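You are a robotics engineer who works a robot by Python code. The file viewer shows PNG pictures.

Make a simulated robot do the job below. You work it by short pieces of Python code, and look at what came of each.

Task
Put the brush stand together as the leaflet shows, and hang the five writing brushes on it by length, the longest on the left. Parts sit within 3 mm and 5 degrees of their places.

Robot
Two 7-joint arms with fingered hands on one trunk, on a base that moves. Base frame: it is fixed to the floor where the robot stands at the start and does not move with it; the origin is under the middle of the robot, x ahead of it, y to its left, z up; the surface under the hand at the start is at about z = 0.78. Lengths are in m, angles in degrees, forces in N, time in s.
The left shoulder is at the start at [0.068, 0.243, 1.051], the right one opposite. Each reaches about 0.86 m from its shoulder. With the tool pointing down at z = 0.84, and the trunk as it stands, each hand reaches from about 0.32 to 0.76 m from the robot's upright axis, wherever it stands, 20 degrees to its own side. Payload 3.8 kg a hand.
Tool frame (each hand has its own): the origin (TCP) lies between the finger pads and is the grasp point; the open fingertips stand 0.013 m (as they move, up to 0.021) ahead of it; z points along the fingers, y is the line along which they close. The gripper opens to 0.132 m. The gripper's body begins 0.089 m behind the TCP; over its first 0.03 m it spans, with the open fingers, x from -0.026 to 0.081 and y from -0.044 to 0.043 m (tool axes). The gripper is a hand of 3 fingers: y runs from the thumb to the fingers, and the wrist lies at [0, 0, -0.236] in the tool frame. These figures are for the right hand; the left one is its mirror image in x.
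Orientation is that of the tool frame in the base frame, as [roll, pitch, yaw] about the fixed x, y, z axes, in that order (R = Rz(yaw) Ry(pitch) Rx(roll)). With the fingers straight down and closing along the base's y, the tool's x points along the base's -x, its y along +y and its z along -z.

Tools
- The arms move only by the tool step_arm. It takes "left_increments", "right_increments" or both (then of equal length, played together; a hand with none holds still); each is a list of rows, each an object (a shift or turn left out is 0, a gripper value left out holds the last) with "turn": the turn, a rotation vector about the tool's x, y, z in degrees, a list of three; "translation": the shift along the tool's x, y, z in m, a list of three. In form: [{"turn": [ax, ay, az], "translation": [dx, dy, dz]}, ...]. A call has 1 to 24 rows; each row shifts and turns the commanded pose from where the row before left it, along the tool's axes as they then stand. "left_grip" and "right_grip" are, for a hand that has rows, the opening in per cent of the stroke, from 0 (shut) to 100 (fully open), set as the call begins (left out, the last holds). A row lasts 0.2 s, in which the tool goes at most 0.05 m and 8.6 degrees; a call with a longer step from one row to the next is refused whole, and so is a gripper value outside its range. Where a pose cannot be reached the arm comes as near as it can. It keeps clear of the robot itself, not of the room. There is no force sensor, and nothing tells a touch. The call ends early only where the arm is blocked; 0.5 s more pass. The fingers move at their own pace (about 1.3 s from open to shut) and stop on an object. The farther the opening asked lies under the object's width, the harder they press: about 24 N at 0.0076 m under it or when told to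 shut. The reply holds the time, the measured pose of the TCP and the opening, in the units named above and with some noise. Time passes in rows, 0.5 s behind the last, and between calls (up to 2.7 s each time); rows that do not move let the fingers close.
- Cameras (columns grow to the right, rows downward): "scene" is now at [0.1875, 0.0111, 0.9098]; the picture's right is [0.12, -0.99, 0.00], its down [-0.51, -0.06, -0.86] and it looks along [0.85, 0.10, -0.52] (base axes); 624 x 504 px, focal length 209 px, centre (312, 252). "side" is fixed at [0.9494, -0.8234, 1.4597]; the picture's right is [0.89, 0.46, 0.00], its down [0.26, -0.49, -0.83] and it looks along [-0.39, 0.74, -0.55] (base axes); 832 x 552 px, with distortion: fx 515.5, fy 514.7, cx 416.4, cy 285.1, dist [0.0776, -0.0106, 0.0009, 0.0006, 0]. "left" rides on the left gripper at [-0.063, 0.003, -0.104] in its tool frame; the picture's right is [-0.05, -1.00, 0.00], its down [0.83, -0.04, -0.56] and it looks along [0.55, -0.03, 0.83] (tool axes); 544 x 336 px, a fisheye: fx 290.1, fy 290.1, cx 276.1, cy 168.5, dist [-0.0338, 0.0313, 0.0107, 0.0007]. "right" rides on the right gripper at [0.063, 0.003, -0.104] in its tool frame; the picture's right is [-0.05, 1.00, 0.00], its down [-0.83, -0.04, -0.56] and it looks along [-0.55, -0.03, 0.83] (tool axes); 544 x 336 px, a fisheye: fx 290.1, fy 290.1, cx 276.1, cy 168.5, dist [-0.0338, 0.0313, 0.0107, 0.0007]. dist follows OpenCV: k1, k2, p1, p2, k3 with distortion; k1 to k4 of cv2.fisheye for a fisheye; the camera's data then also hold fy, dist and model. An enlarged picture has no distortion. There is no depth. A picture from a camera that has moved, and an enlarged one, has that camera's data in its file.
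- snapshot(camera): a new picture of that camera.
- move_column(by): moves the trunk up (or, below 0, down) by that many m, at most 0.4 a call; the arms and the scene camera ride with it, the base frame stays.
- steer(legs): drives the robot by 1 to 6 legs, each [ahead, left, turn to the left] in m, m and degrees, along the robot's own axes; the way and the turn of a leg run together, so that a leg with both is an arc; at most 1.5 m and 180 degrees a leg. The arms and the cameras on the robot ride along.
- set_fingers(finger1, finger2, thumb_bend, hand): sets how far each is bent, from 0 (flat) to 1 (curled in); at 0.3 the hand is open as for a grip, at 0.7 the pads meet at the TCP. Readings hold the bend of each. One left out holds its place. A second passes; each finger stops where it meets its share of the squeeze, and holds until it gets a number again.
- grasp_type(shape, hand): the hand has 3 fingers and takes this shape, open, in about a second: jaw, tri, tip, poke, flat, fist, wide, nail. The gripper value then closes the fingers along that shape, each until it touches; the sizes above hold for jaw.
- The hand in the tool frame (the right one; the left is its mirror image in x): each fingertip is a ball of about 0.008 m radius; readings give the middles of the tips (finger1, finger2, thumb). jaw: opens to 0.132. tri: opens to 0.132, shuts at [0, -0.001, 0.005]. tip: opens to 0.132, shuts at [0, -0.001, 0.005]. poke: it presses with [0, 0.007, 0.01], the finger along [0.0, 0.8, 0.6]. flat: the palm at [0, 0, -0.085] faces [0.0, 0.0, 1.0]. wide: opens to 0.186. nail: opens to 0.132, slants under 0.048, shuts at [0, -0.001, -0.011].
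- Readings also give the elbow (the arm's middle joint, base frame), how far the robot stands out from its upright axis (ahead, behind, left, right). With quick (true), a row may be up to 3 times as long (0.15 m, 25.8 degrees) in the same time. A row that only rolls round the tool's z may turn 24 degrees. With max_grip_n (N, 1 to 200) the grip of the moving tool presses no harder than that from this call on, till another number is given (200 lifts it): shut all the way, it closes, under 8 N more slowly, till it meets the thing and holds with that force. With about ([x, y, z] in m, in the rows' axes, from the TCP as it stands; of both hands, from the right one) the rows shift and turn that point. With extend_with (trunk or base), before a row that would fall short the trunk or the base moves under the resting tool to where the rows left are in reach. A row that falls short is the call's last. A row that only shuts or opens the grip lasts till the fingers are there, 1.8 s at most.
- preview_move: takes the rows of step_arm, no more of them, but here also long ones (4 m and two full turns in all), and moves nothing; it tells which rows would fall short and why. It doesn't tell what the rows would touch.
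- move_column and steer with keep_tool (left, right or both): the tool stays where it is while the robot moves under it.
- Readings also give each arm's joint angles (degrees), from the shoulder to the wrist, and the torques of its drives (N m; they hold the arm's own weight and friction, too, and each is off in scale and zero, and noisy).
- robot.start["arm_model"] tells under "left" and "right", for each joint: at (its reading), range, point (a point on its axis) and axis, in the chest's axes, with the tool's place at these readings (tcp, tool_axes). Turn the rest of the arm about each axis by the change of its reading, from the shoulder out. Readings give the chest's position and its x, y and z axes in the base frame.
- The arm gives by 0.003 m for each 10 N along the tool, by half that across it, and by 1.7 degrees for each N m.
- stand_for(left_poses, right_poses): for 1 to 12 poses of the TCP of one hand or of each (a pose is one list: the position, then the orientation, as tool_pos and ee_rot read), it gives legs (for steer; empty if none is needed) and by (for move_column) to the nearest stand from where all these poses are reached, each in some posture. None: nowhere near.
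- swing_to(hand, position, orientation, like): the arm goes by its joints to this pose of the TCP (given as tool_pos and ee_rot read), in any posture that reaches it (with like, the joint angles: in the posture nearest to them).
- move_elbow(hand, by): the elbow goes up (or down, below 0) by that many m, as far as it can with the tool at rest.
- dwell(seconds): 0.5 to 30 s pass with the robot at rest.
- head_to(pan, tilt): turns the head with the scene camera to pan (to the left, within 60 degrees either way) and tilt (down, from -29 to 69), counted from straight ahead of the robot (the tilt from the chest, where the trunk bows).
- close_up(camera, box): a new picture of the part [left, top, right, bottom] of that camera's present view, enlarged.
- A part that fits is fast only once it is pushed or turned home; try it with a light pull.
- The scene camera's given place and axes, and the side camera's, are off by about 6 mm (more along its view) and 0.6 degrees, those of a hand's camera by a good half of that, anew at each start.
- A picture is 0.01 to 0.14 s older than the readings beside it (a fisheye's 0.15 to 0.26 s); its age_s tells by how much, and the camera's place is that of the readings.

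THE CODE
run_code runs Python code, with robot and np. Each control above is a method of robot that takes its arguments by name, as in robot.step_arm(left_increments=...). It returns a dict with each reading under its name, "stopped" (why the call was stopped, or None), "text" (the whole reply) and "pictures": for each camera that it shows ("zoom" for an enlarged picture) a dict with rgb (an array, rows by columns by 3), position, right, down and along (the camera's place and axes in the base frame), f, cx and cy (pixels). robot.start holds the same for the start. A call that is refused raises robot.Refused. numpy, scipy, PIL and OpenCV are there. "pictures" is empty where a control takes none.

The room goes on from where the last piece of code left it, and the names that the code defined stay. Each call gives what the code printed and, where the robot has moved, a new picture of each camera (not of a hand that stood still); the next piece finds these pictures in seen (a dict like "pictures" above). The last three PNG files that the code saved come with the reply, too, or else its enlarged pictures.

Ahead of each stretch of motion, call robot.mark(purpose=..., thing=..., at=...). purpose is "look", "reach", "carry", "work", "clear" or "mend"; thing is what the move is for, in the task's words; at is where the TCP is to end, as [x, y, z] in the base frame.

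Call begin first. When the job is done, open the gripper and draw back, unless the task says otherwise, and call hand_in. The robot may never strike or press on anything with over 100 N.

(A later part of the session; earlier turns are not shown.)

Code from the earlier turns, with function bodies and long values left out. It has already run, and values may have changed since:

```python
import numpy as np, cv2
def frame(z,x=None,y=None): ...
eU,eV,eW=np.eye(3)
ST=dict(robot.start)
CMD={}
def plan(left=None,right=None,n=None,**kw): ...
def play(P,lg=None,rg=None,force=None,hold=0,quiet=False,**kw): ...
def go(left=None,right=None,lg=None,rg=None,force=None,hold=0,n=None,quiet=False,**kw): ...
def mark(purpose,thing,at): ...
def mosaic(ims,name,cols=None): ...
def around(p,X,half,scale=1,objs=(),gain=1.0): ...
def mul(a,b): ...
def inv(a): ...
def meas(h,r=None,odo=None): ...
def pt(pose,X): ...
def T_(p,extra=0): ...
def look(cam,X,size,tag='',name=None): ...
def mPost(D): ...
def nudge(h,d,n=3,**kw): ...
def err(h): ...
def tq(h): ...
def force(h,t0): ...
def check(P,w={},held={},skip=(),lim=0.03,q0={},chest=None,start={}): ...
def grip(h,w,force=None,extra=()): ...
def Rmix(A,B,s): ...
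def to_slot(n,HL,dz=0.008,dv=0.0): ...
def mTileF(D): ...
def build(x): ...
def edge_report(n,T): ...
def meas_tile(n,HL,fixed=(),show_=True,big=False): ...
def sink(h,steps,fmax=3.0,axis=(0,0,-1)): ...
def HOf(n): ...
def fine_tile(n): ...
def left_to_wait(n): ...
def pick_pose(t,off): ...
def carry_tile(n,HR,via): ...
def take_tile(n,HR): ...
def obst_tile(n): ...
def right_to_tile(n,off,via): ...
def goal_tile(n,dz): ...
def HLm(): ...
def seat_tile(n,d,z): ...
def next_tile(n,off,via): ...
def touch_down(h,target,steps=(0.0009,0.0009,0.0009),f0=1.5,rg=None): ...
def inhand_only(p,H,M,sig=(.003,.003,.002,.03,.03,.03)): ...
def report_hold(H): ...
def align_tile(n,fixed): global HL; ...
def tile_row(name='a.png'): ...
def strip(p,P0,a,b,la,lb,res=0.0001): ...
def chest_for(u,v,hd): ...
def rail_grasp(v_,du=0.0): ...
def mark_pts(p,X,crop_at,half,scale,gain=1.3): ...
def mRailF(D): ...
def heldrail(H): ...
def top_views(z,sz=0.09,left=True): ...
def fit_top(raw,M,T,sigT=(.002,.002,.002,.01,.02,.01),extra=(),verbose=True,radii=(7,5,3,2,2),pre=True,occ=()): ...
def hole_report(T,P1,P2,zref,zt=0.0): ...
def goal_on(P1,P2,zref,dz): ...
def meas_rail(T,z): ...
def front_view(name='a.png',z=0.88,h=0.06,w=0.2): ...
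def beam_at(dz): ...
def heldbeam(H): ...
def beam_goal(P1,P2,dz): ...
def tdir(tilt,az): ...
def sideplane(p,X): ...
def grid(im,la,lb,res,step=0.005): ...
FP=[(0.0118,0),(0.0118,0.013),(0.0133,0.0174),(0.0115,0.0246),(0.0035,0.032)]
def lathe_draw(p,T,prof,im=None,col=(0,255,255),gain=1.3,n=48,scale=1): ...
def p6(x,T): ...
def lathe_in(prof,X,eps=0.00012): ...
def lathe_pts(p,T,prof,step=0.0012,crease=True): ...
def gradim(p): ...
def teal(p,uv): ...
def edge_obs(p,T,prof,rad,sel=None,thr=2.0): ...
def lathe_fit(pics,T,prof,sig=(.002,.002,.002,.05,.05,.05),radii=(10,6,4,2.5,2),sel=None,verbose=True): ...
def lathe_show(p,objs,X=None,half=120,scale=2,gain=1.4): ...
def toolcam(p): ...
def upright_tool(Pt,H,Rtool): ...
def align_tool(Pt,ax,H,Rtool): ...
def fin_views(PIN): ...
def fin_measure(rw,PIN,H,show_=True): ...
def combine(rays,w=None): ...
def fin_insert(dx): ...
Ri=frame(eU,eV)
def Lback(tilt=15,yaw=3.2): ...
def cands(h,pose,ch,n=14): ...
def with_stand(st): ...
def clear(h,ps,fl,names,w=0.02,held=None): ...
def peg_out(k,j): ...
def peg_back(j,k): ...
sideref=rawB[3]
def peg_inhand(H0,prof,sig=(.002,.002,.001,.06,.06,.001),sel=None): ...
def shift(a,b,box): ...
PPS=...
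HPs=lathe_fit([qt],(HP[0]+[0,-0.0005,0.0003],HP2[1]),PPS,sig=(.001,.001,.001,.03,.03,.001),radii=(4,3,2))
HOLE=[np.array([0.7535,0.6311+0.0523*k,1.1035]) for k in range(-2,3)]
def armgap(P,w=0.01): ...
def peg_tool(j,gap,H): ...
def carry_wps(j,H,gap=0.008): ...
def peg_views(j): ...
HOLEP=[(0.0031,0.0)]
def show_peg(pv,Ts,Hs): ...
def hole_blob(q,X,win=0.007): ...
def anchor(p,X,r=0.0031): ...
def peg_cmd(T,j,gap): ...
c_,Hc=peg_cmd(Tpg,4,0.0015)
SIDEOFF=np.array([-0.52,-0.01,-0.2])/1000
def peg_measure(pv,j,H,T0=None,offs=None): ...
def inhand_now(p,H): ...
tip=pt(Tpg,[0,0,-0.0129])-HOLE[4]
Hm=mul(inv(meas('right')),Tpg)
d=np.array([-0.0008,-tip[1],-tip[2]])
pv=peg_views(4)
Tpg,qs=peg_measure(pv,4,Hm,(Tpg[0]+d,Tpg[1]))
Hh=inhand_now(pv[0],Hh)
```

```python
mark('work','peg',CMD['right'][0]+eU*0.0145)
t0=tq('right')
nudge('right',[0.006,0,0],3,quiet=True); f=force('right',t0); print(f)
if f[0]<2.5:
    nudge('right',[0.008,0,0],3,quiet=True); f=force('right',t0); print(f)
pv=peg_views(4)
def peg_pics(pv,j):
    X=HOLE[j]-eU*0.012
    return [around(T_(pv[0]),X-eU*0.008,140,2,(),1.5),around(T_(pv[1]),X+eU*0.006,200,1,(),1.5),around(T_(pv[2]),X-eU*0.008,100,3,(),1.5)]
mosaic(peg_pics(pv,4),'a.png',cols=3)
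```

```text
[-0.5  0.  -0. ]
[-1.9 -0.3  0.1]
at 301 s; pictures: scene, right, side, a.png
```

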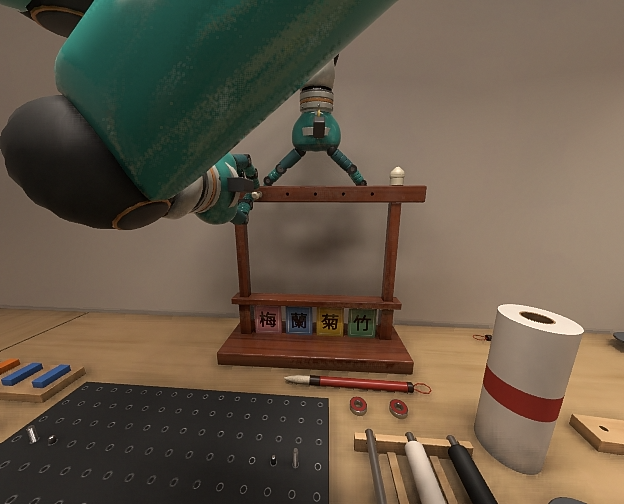

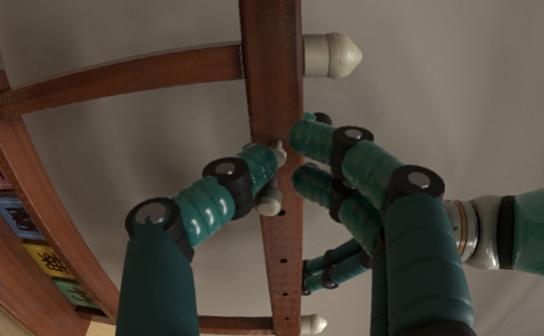

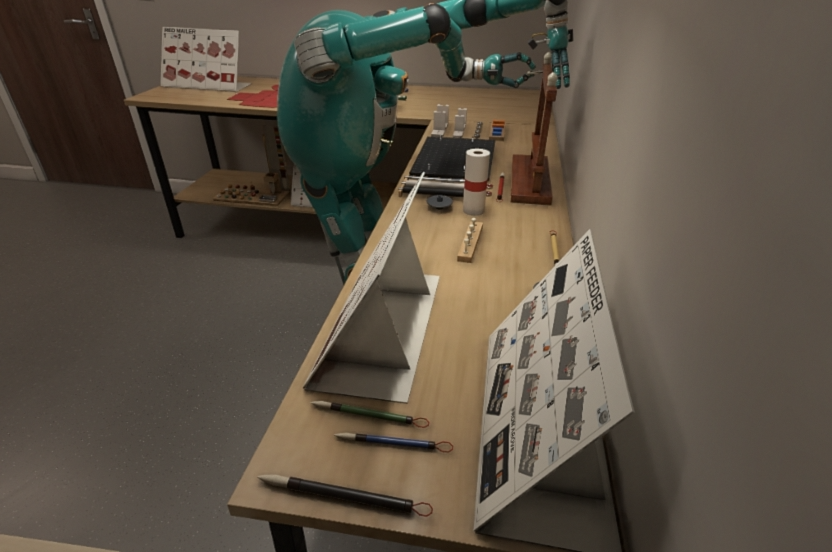

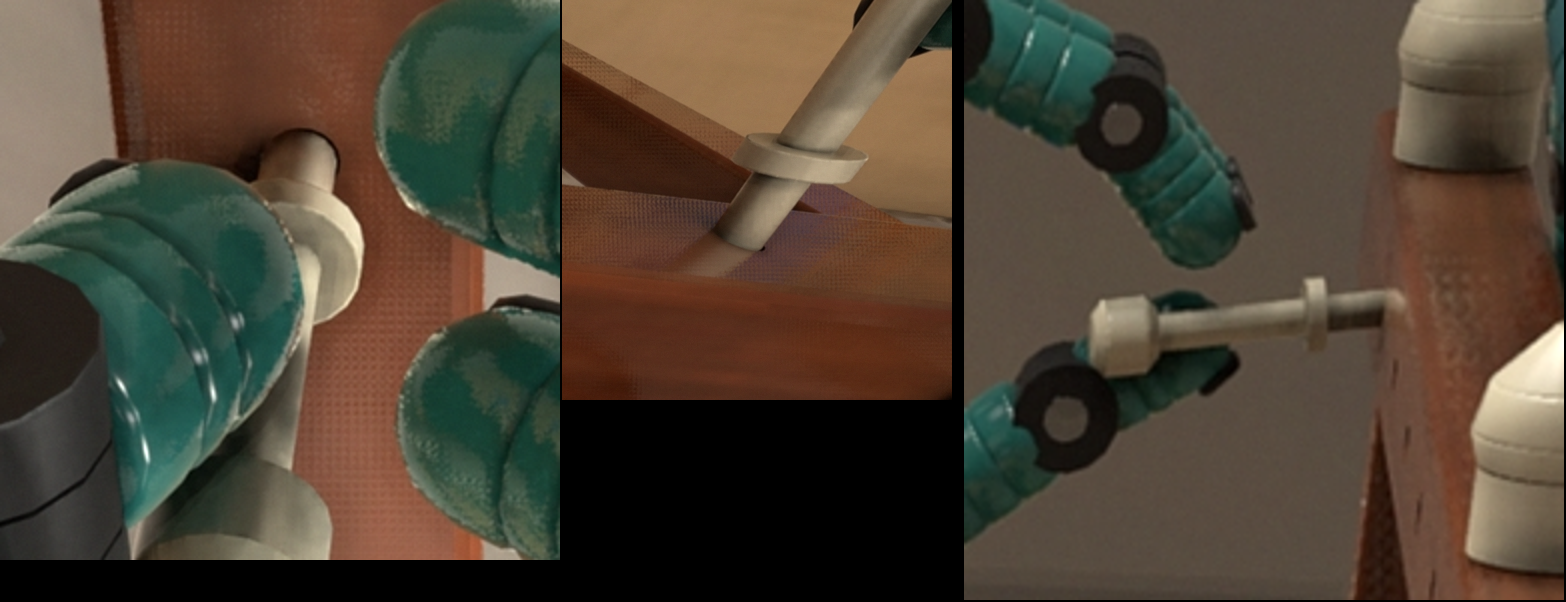

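```python
print(ST['right_fingertips'],ST['right_gripper_width'],ST['right_bend'])
qs=[]
for p,off in zip(pv,[np.array([-0.63,-1.2,1.0])/1000,np.array([-0.56,1.05,1.1])/1000,SIDEOFF]):
    q=T_(p); qs.append(dict(q,position=q['position']-off))
ax=np.array([1,0.17,0.17]); ax/=np.linalg.norm(ax)
T0=(HOLE[4]+ax*0.003-ax*0.0129,frame(-ax,eW))
T=lathe_fit(qs[1:],T0,PPS,sig=(.002,.002,.002,.1,.1,.1),radii=(25,16,10,6,4,2.5,2),sel=lambda X:X[:,2]>-0.009)
print('tip',((pt(T,[0,0,-0.0129])-HOLE[4])*1000).round(2),'axis',np.degrees(-T[1][1:,2]).round(1))
Hs=mul(inv(meas('right')),T); print('in tool: collar',Hs[0],'head',pt(Hs,[0,0,0.0335]))
sc=look('scene',HOLE[4]-eU*0.03,0.08)
mosaic([lathe_show(qs[0],[(T,PPS)],pt(T,[0,0,0.015]),250,1,1.5),lathe_show(qs[1],[(T,PPS)],pt(T,[0,0,0]),200,1,1.5),lathe_show(qs[2],[(T,PPS)],pt(T,[0,0,0.01]),100,2,1.5),sc['rgb']],'a.png',cols=4)
```

```text
[[0.0117, 0.0101, 0.0047], [-0.0118, 0.0111, 0.0049], [0.0004, -0.0119, 0.004]] 0.0051 [0.68, 0.68, 0.69]
[(94, 0.61), (143, 0.28)] sd [0.05 0.16 0.12 5.57 0.85]
tip [ 2.29 -0.63  0.56] axis [6.8 6.6]
in tool: collar [-0.0111 -0.0052  0.0297] head [-0.0151 -0.0084 -0.0034]
at 301 s; pictures: a.png
```

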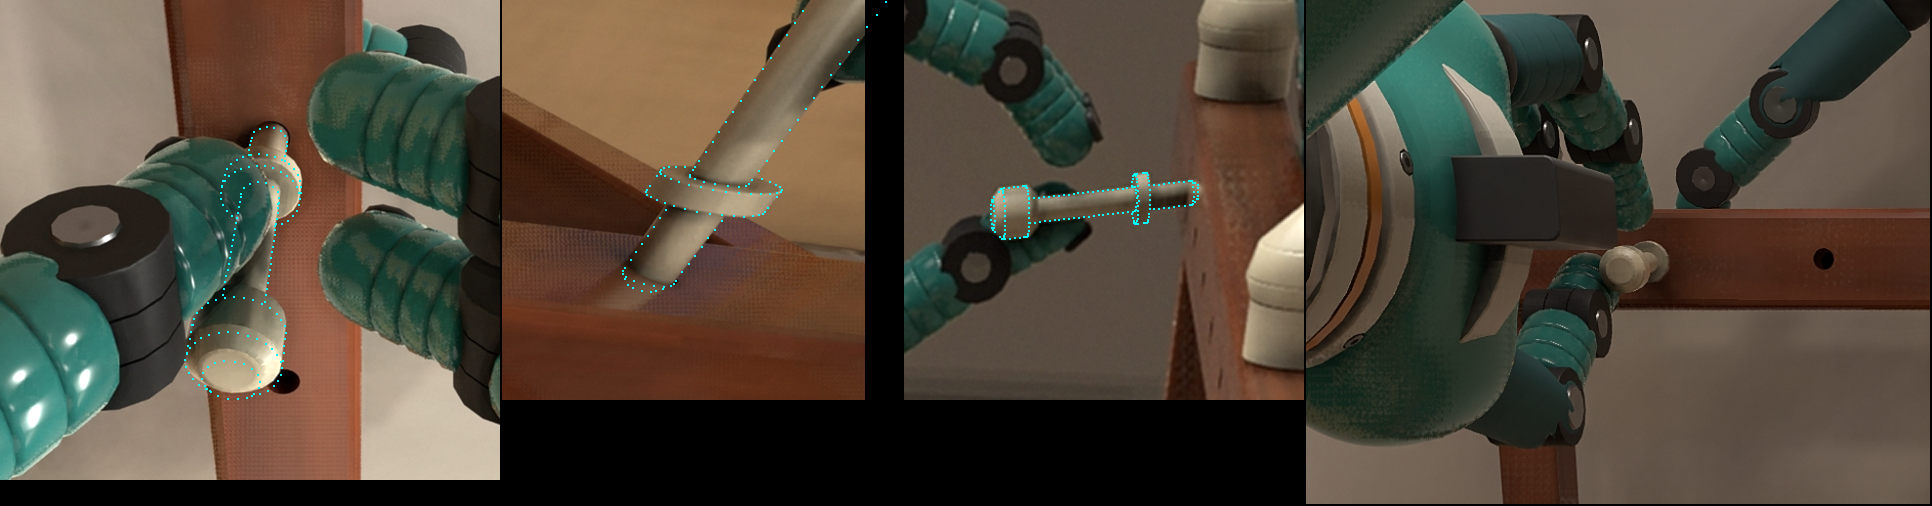

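```python
Tp=T; head=pt(Tp,[0,0,0.0335]); M_=meas('right'); p,R=CMD['right']
hd_cmd=p+R@pt(Hs,[0,0,0.0335])           # head in commanded coordinates
Ra=align_tool(np.zeros(3),R@Hs[1][:,2],(np.zeros(3),np.diag([1.,-1,-1])),R)[1]
Rn=Rmix(R,Ra,0.6); pn=hd_cmd-Rn@np.array([-0.0062,0,0.0045]); print(pn-p)
mark('mend','peg',pn)
wps=[(p+np.array([-0.002,0.0005,-0.006]),Rmix(R,Rn,0.25),0.08),(pn,Rn,0.1)]
P=plan(right=wps,n=6); check(P,{'right':0.02})
play(P,rg=0.02,hold=1,quiet=True)
pv=peg_views(4)
def anchored(pv,offs=None):
    offs=offs or [np.array([-0.63,-1.2,1.0])/1000,np.array([-0.56,1.05,1.1])/1000,SIDEOFF]
    return [dict(T_(p),position=T_(p)['position']-o) for p,o in zip(pv,offs)]
qs=anchored(pv)
T=lathe_fit(qs[1:],Tp,PPS,sig=(.002,.002,.002,.1,.1,.1),radii=(16,10,6,4,2.5,2),sel=lambda X:X[:,2]>-0.009)
print('tip',((pt(T,[0,0,-0.0129])-HOLE[4])*1000).round(2),'axis',np.degrees(-T[1][1:,2]).round(1))
Hs=mul(inv(meas('right')),T); print('in tool: head',pt(Hs,[0,0,0.0335]),ST['right_fingertips'])
Hh=inhand_now(pv[0],Hs)
mosaic([lathe_show(toolcam(pv[0]),[(Hh,PPS)],pt(Hh,[0,0,0.015]),250,1,1.5),lathe_show(qs[1],[(T,PPS)],pt(T,[0,0,0]),200,1,1.5),lathe_show(qs[2],[(T,PPS)],pt(T,[0,0,0.01]),100,2,1.5)],'a.png',cols=4)
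```

```text
[-0.0081 -0.0092 -0.0089]
right 9 rows; ik err 0.0 q end [ 121.    3. -109.   88.   14.  -88.  130.] J5 14.0 20.0 J6 -88.0 -87.0 J7 125.0 130.0 {'beam': (26, 0), 'fin2': (28, 0)}
  arms apart 47 0
[(102, 0.54), (170, 0.45)] sd [0.04 0.15 0.11 5.62 0.71]
tip [ 2.38 -0.92  0.68] axis [6.6 6.6]
in tool: head [-0.0043  0.001   0.0035] [[0.0117, 0.0181, 0.0053], [-0.0115, 0.0182, 0.005], [0.0, -0.0188, 0.0037]]
in hand tip [-3.14  3.7  49.34] head [-4.76  1.28  3.03]
at 303 s; pictures: scene, right, side, a.png
```

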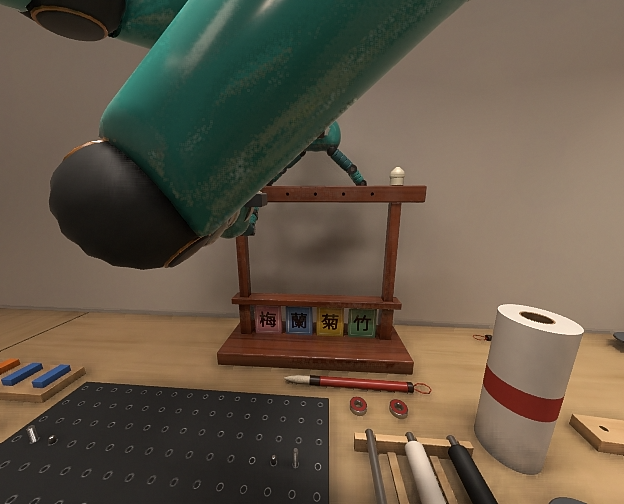

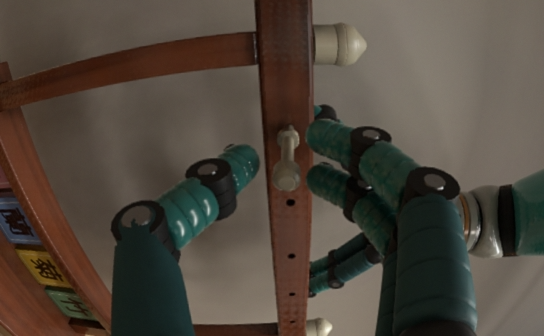

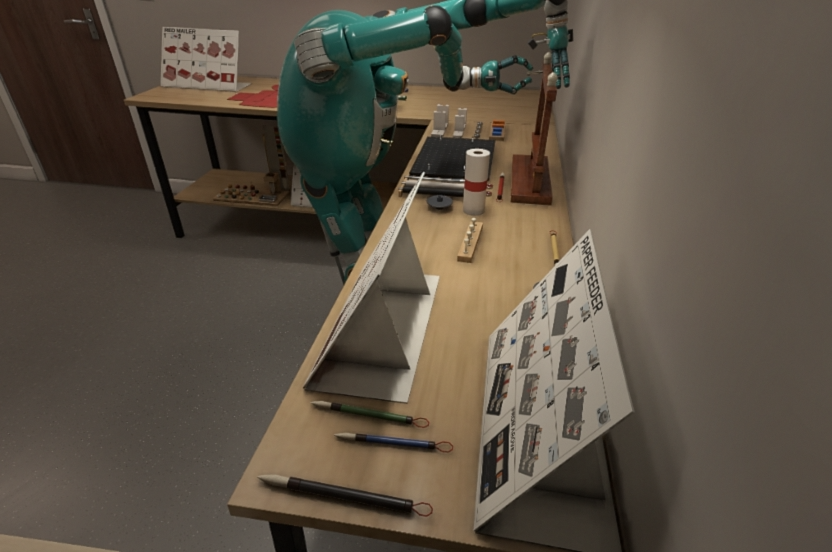

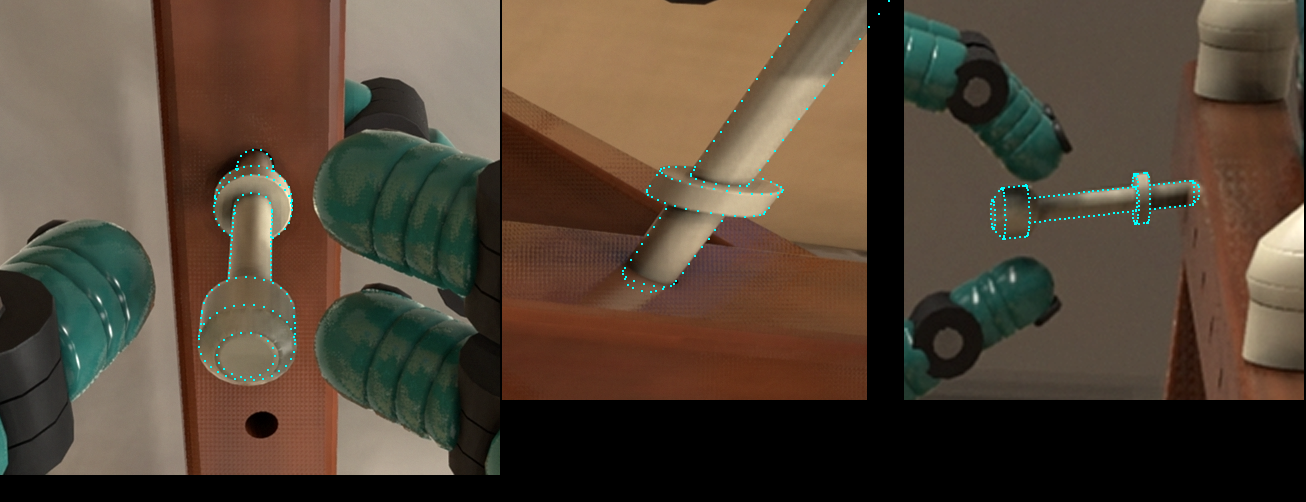

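```python
p,R=CMD['right']; d=np.array([0.0014,0.0013,-0.0012])
go(right=[(p+R@d,R,0.1)],n=2,quiet=True)
t0=tq('right')
grip('right',0.002,force=10,extra=[0,0,0]); print(ST['right_fingertips'],force('right',t0))
def peg_state(j,T0,show_=True,offs=None):
    pv=peg_views(j); qs=anchored(pv,offs)
    T=lathe_fit(qs[1:],T0,PPS,sig=(.002,.002,.002,.1,.1,.1),radii=(16,10,6,4,2.5,2),sel=lambda X:X[:,2]>-0.009)
    print('tip',((pt(T,[0,0,-0.0129])-HOLE[j])*1000).round(2),'axis',np.degrees(-T[1][1:,2]).round(1))
    Hh=inhand_now(pv[0],mul(inv(meas('right')),T))
    mosaic([lathe_show(toolcam(pv[0]),[(Hh,PPS)],pt(Hh,[0,0,0.015]),200,1,1.5),lathe_show(qs[1],[(T,PPS)],pt(T,[0,0,0]),200,1,1.5),lathe_show(qs[2],[(T,PPS)],pt(T,[0,0,0.01]),100,2,1.5)],'a.png',cols=4)
    return T,Hh,pv
T,Hh,pv=peg_state(4,T)
```

```text
right p [0.7044 0.7349 1.1005] err mm [ 0.2 -1.  -1.2] deg [-0.22 -0.1  -0.02] w 0.0012 q [ 121    3 -109   89   13  -89  129] elb [0.43 0.48 1.26]
[[0.0119, 0.0019, 0.0031], [-0.0119, 0.0133, 0.0064], [0.0007, -0.0086, 0.0041]] [ 0.7  0.4 -0.6]
[(98, 0.51), (112, 0.27)] sd [0.04 0.15 0.11 5.64 0.73]
tip [ 2.05 -1.01  0.69] axis [6.9 2.3]
in hand tip [-4.98  2.14 51.18] head [-5.9   1.69  4.79]
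at 305 s; pictures: scene, right, side, a.png
```

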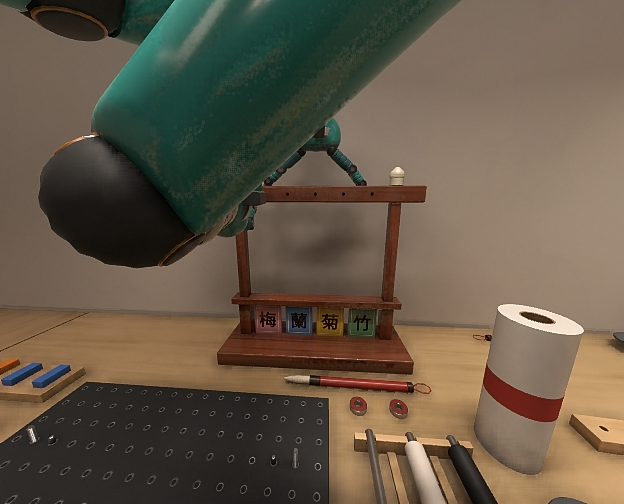

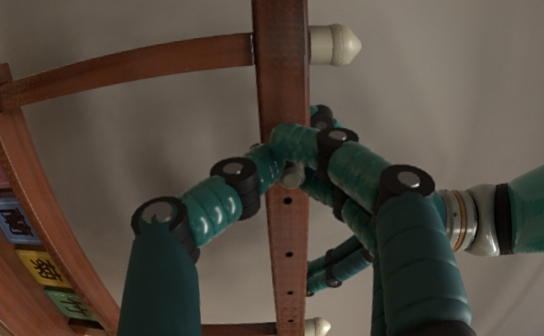

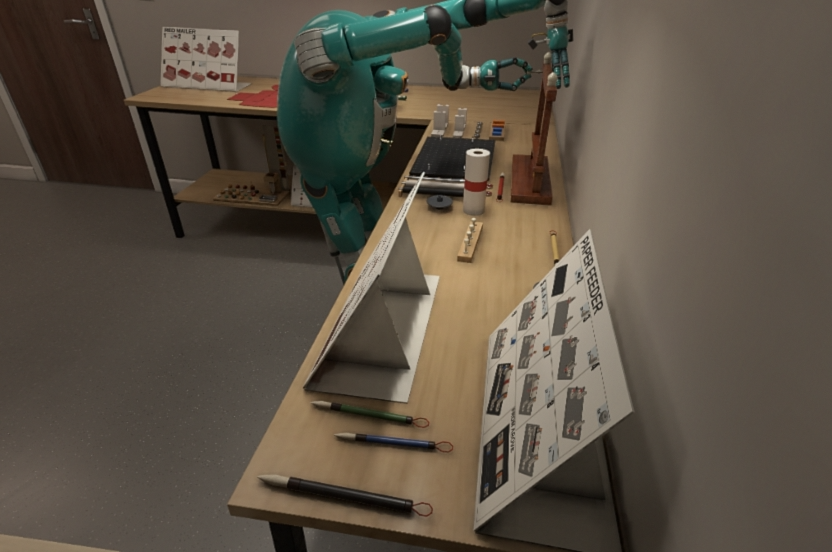

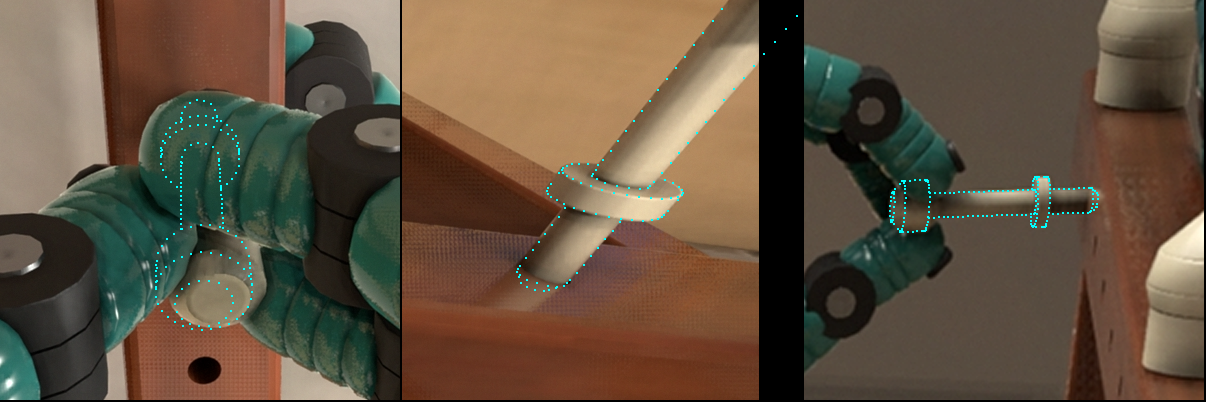

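```python
def straighten(T,j,push=0.0):
    M_=meas('right'); p,R=CMD['right']; Hm=mul(inv(M_),T); tipH=(pt(Hm,[0,0,-0.012]),Hm[1]); tipc=p+R@tipH[0]
    c=align_tool(tipc+eU*push,R@M_[1].T@(-eU),tipH,R); return c,Hm
c,Hm=straighten(T,4,0.0005); print(c[0]-CMD['right'][0])
P=plan(right=[(c[0],c[1],0.15)],n=5); check(P,{'right':0.005}); t0=tq('right')
play(P,hold=1,quiet=True); print(force('right',t0))
T,Hh,pv=peg_state(4,mul(meas('right'),Hm))
```

```text
[0.0008 0.006  0.0021]
right 8 rows; ik err 0.0 q end [ 121.   -1. -105.   82.   20.  -91.  124.] J5 14.0 20.0 J6 -91.0 -89.0 J7 124.0 129.0 {}
[ 0.9  0.3 -0.1]
[(91, 0.52), (133, 0.26)] sd [0.04 0.15 0.11 5.7  0.27]
tip [ 2.36 -0.89  0.65] axis [-0.1 -0.3]
in hand tip [-6.04  1.2  51.18] head [-5.82  3.08  4.82]
at 307 s; pictures: scene, right, side, a.png
```

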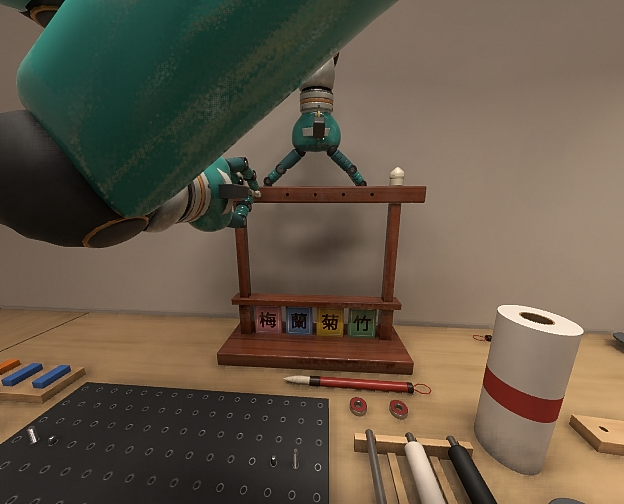

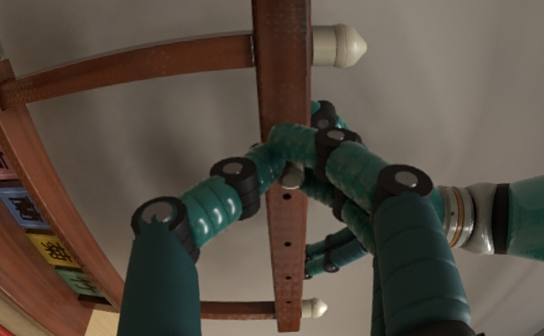

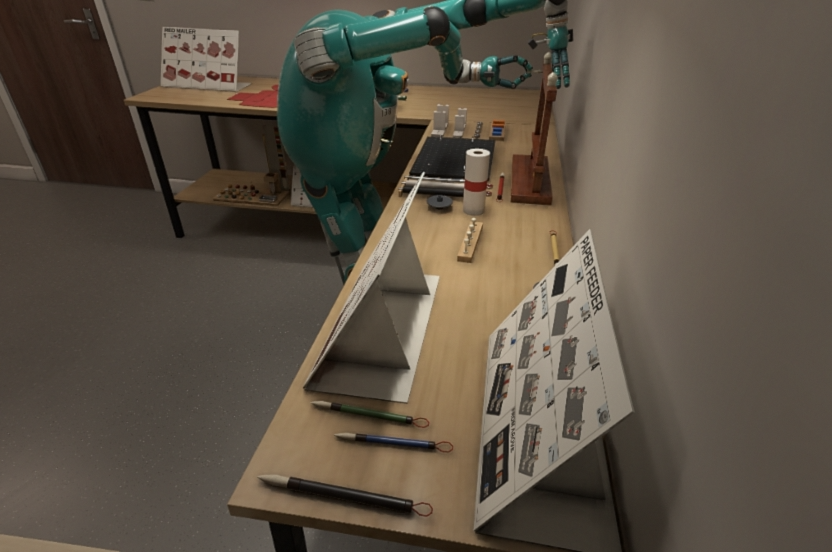

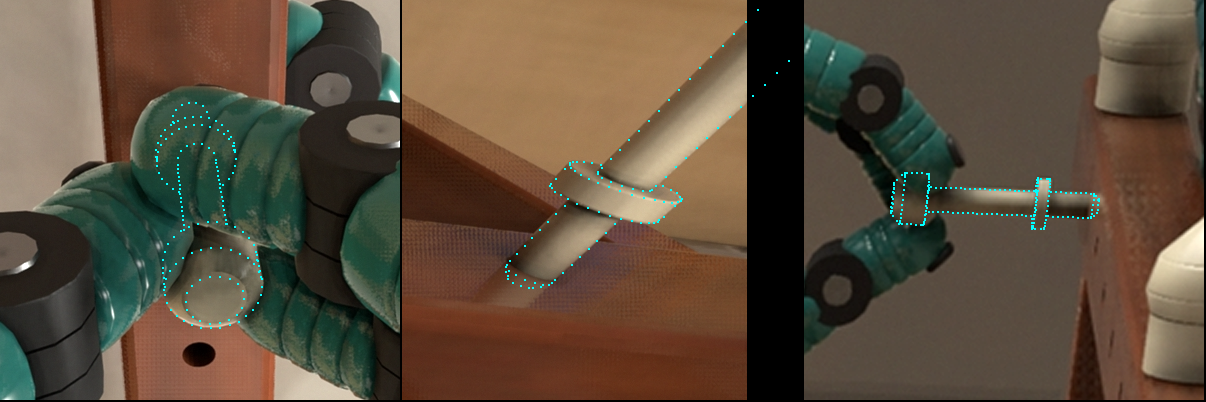

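```python
SIDEOFF=SIDEOFF+np.array([0,0,0.00065])
mark('work','peg',CMD['right'][0]+eU*0.011)
t0=tq('right'); t0l=tq('left'); Hm=mul(inv(meas('right')),T)
nudge('right',[0.003,0,0],3,quiet=True); print(force('right',t0),force('left',t0l),ST['right_fingertips'])
T,Hh,pv=peg_state(4,(T[0]+eU*0.0015,T[1]))
```

```text
[ 2.  -0.1 -0.1] [-1.6  0.4  0.4] [[0.0119, 0.0019, 0.0031], [-0.0118, 0.012, 0.0059], [0.0008, -0.0086, 0.0044]]
[(93, 0.62), (126, 0.6)] sd [0.05 0.17 0.12 5.7  0.3 ]
tip [ 5.57 -0.57 -0.01] axis [-1.4  0.8]
in hand tip [-9.06  0.91 52.4 ] head [-7.04  2.96  6.09]
at 308 s; pictures: scene, side, a.png
```

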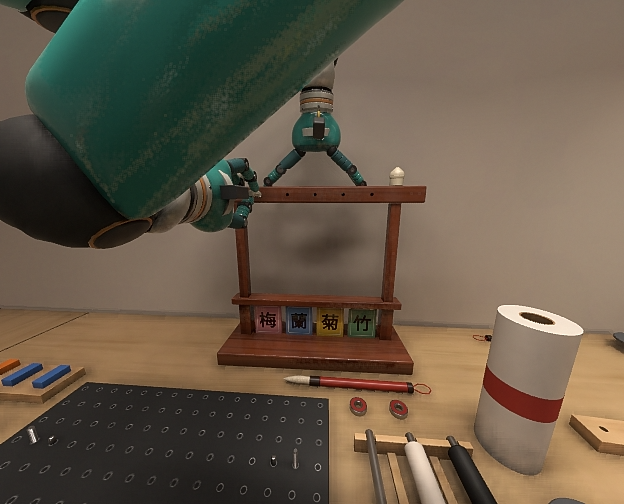

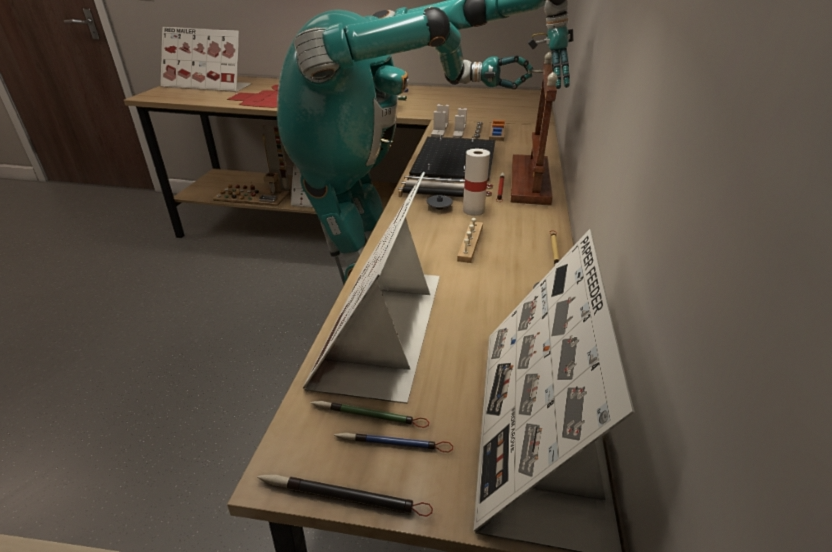

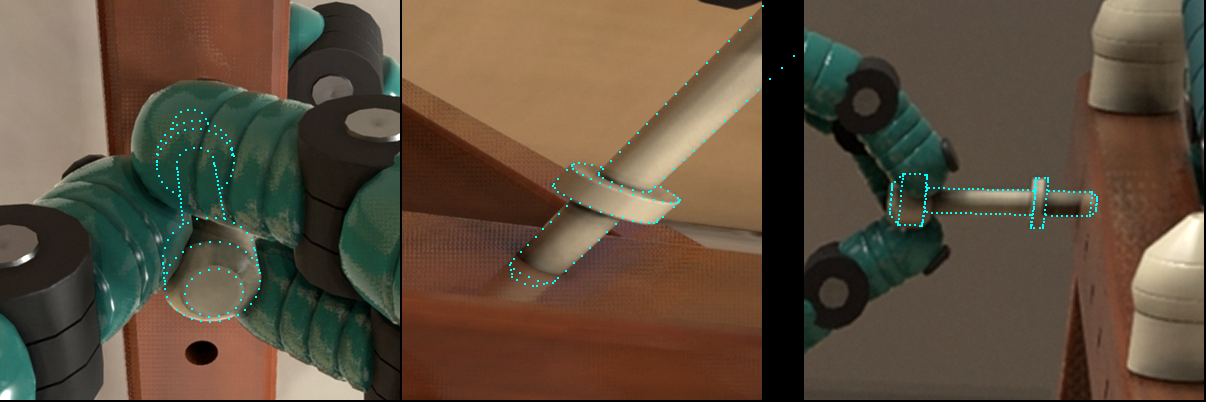

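```python
sref=None
def collar_gap(pv,j,T):
    """gap between collar and face from the side camera: beam's shift from the finials"""
    return None
SREF=pv[2]
def side_beam(p):
    # u of both finials in the side camera
    out=[]
    for v in (0.481,0.7805):
        q=T_(look('side',[0.766,v,1.135],0.06)); F=lathe_fit([q],(np.array([0.7665,v,1.118]),np.eye(3)),FP,sig=(.004,.0001,.002,.003,.003,.001),radii=(16,10,6,3,2),verbose=False); out.append(F[0][0])
    return np.array(out)
q=T_(sideref); U0=np.array([lathe_fit([q],(np.array([0.7665,v,1.118]),np.eye(3)),FP,sig=(.004,.0001,.002,.003,.003,.001),radii=(16,10,6,3,2),verbose=False)[0][0] for v in (0.481,0.7805)]); print(U0)
def depth(T,j):
    du=side_beam(None)-U0; b=np.interp(HOLE[j][1],[0.481,0.7805],du); d=pt(T,[0,0,-0.0129])[0]-HOLE[j][0]-b
    print('beam back mm',(du*1000).round(1),'depth mm',round(d*1000,1)); return d
depth(T,4)
nudge('right',[0.003,0,0],3,quiet=True); print(force('right',t0),force('left',t0l),ST['right_fingertips'])
T,Hh,pv=peg_state(4,(T[0]+eU*0.002,T[1])); depth(T,4); mosaic(peg_pics(pv,4),'a.png',cols=3)
```

```text
[0.7662 0.7664]
beam back mm [-0.4  1.6] depth mm 4.3
[ 3.9 -0.1 -0. ] [-1.8  0.6  0.7] [[0.0119, 0.0019, 0.0031], [-0.0118, 0.012, 0.0059], [0.0008, -0.0086, 0.0044]]
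[(96, 0.74), (126, 0.54)] sd [0.05 0.17 0.12 5.7  0.29]
tip [ 7.03  1.72 -0.07] axis [0.1 0.9]
in hand tip [-4.29 -0.76 51.21] head [-6.21  2.06  4.94]
beam back mm [-1.   2.7] depth mm 4.9
at 309 s; pictures: scene, side, a.png
```

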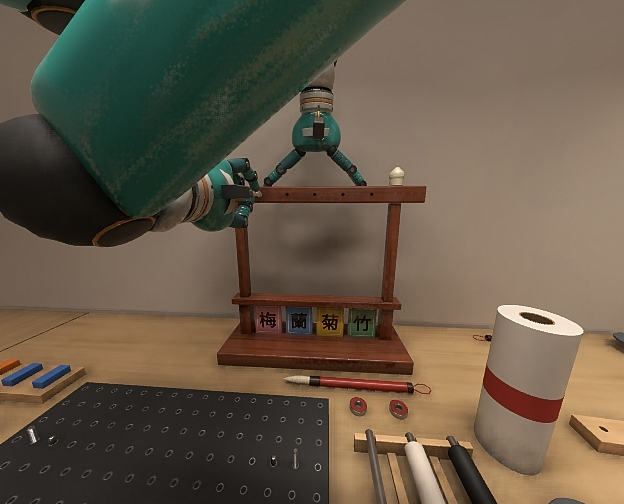

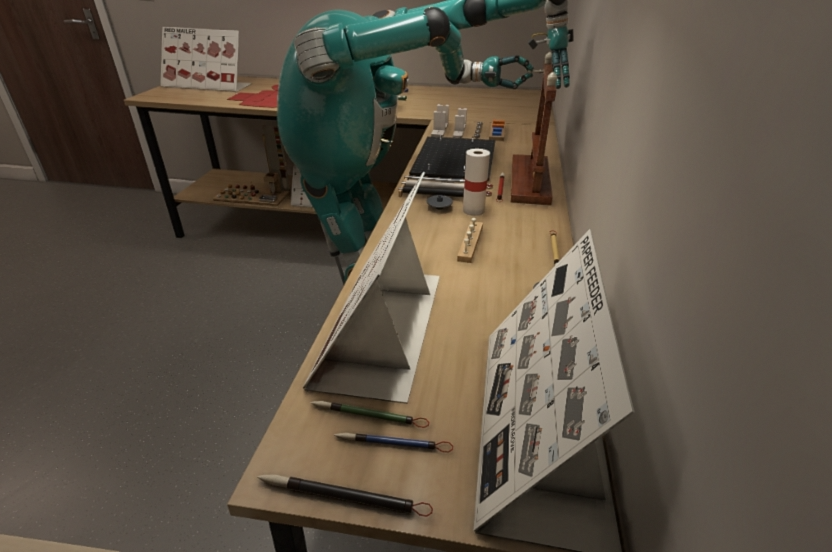

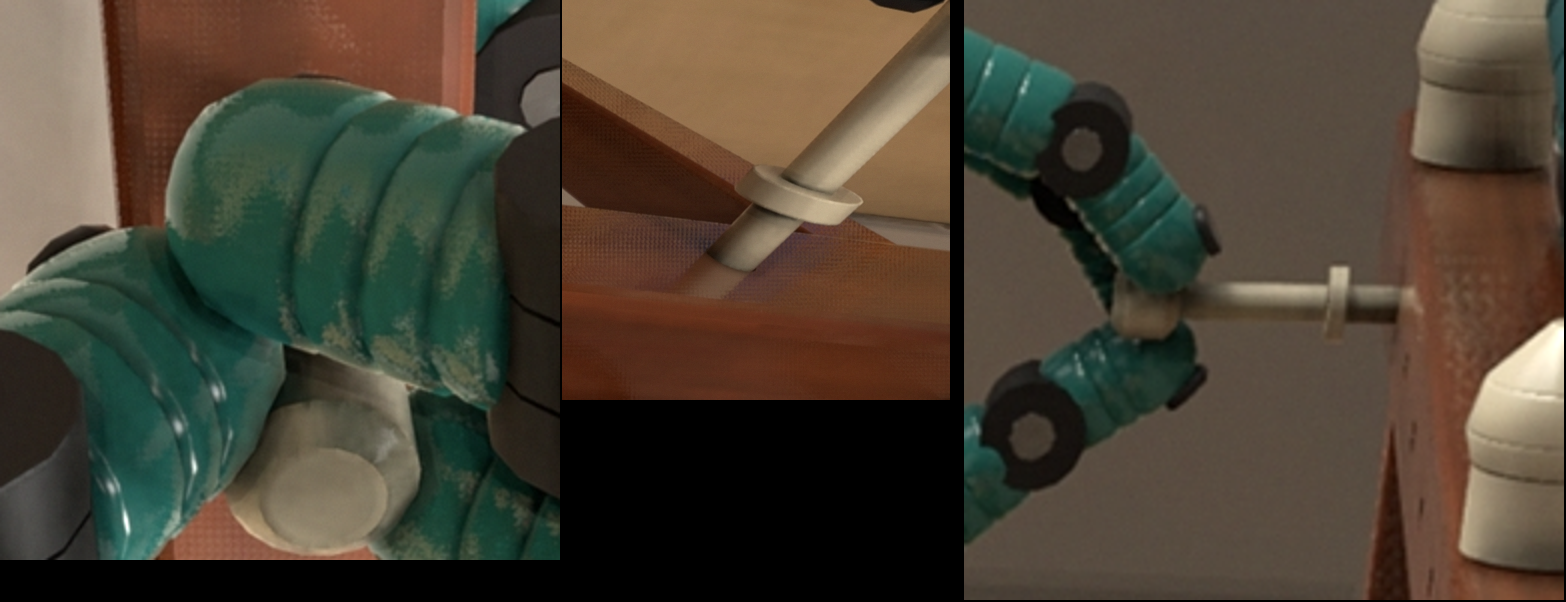

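```python
p,R=CMD['right']
go(right=[(p-eU*0.003,R,0.1)],n=2,rg=0.02,quiet=True)
hd=HOLE[4]-eU*(0.0519-0.0045)
M_=meas('right'); Hs=mul(inv(M_),(hd,np.eye(3)))[0]; print('head end in tool',Hs)
Rq=Ri
PUSH=np.array([0.0,-0.0207,0.0135])
def cmd_for(X,tp,R=Ri):
    return X-R@tp+(CMD['right'][0]-meas('right')[0])*0.5
p2=cmd_for(hd-eU*0.004,PUSH)
go(right=[(np.array([p2[0]-0.001,p[1],p[2]+0.003]),Rmix(R,Ri,0.5),0.25),(p2,Ri,0.2)],hold=1,quiet=True)
T,Hh,pv=peg_state(4,(HOLE[4]-eU*(0.0129-0.0045),frame(-eU,eW))); depth(T,4); print(pt(mul(inv(meas('right')),T),[0,0,0.039]),ST['right_fingertips'])
mosaic([pv[0]['rgb']]+peg_pics(pv,4)[1:],'a.png',cols=3)
```

```text
head end in tool [-0.0066  0.0011 -0.0008]
[(94, 0.68), (165, 0.49)] sd [0.04 0.15 0.11 5.7  0.27]
tip [ 3.5  -0.17 -0.15] axis [ 1.3 -0.7]
in hand tip [  2.66 -15.49  65.97] head [ -2.36 -17.34  19.88]
beam back mm [-0.4 -0.2] depth mm 3.7
[-0.0007 -0.0178  0.0143] [[0.0126, 0.0178, 0.0045], [-0.0117, 0.0175, 0.0059], [-0.001, -0.0186, 0.0038]]
at 311 s; pictures: scene, right, side, a.png
```

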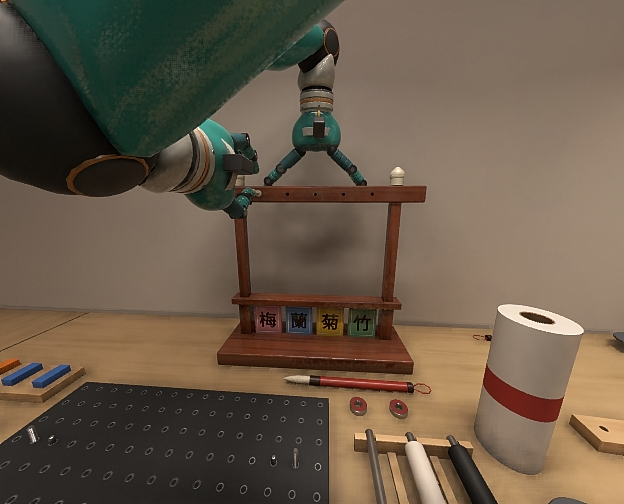

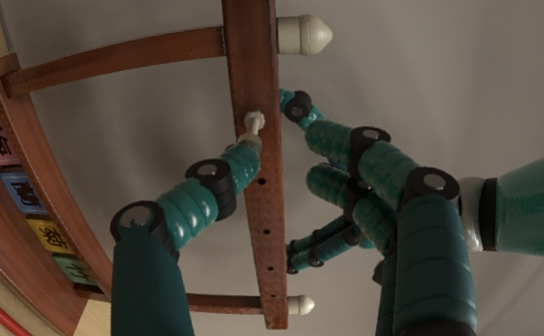

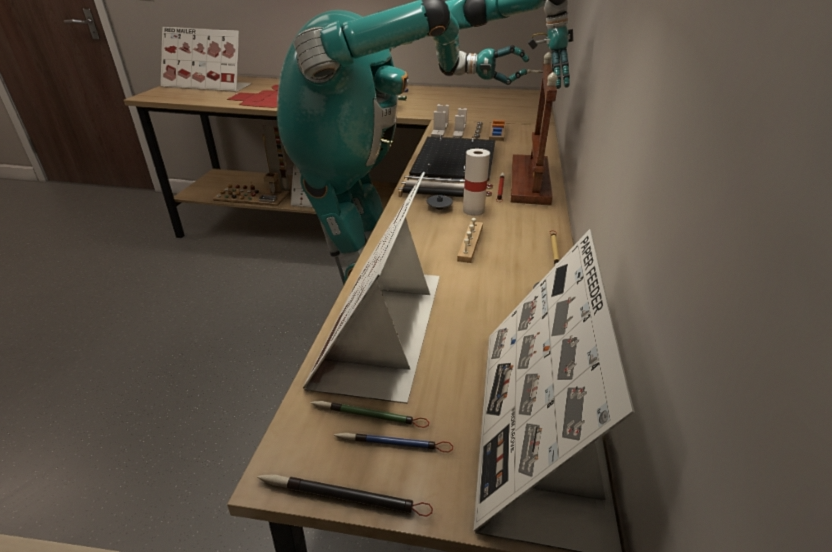

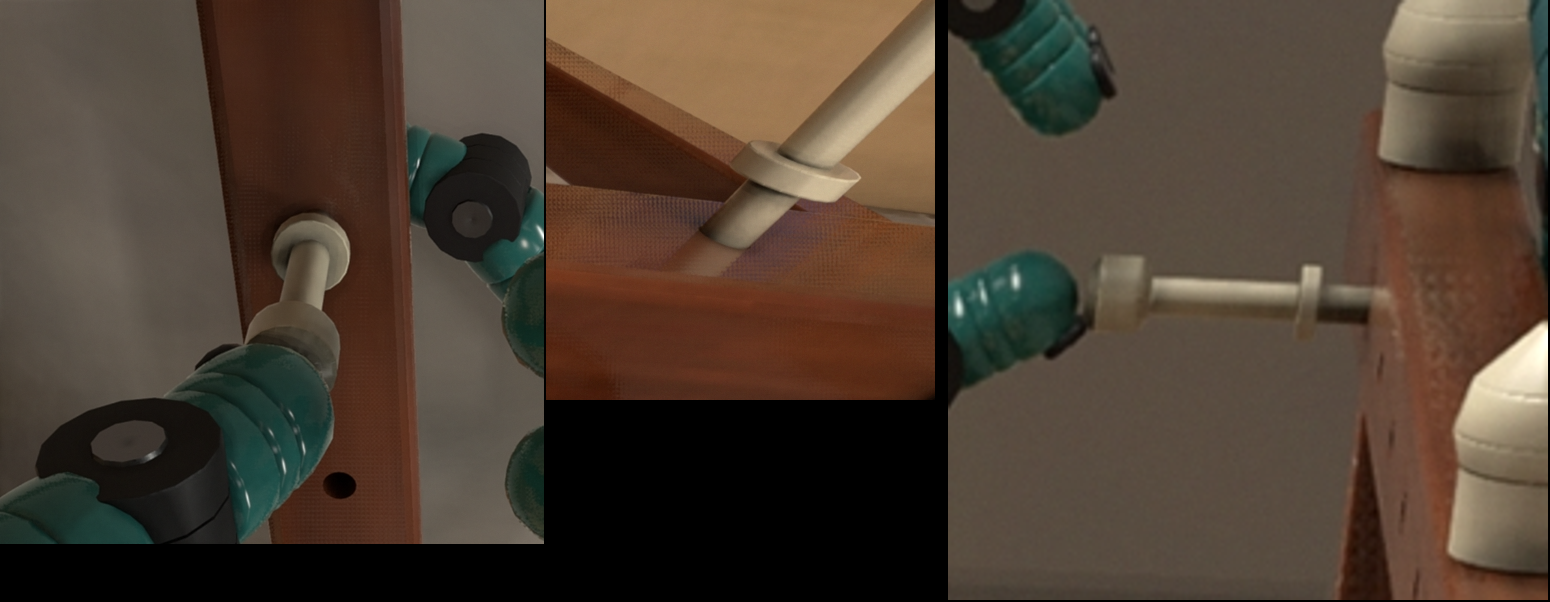

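```python
t0=tq('right'); t0l=tq('left')
nudge('right',[0.006,0,0.0015],4,quiet=True); f=force('right',t0); print(f,force('left',t0l),ST['right_fingertips'][2])
T,Hh,pv=peg_state(4,(T[0]+eU*0.004,T[1])); depth(T,4)
if f[0]<9:
    nudge('right',[0.004,0,0.0],3,quiet=True); f=force('right',t0); print(f,force('left',t0l),ST['right_fingertips'][2])
    T,Hh,pv=peg_state(4,(T[0]+eU*0.003,T[1])); depth(T,4)
mosaic([pv[0]['rgb']]+peg_pics(pv,4)[1:],'a.png',cols=3)
```

```text
[ 2.8 -0.5  0.4] [-2.   1.   0.6] [-0.001, -0.0186, 0.0038]
[(92, 0.48), (173, 0.42)] sd [0.04 0.15 0.11 5.69 0.25]
tip [ 6.57 -0.79 -0.03] axis [ 0.9 -4.2]
in hand tip [  3.11 -17.99  65.06] head [ -2.19 -15.69  19.02]
beam back mm [-1.4  3.1] depth mm 4.1
[ 2.6 -0.4  1. ] [-3.3  1.   0.9] [-0.001, -0.0186, 0.0038]
[(96, 0.64), (173, 0.28)] sd [0.05 0.15 0.11 5.68 0.27]
tip [10.05  0.29 -0.18] axis [ 0.3 -4.7]
in hand tip [  0.66 -19.48  66.47] head [  0.58 -15.74  20.22]
beam back mm [-1.9  4.4] depth mm 6.6
at 313 s; pictures: scene, right, side, a.png
```

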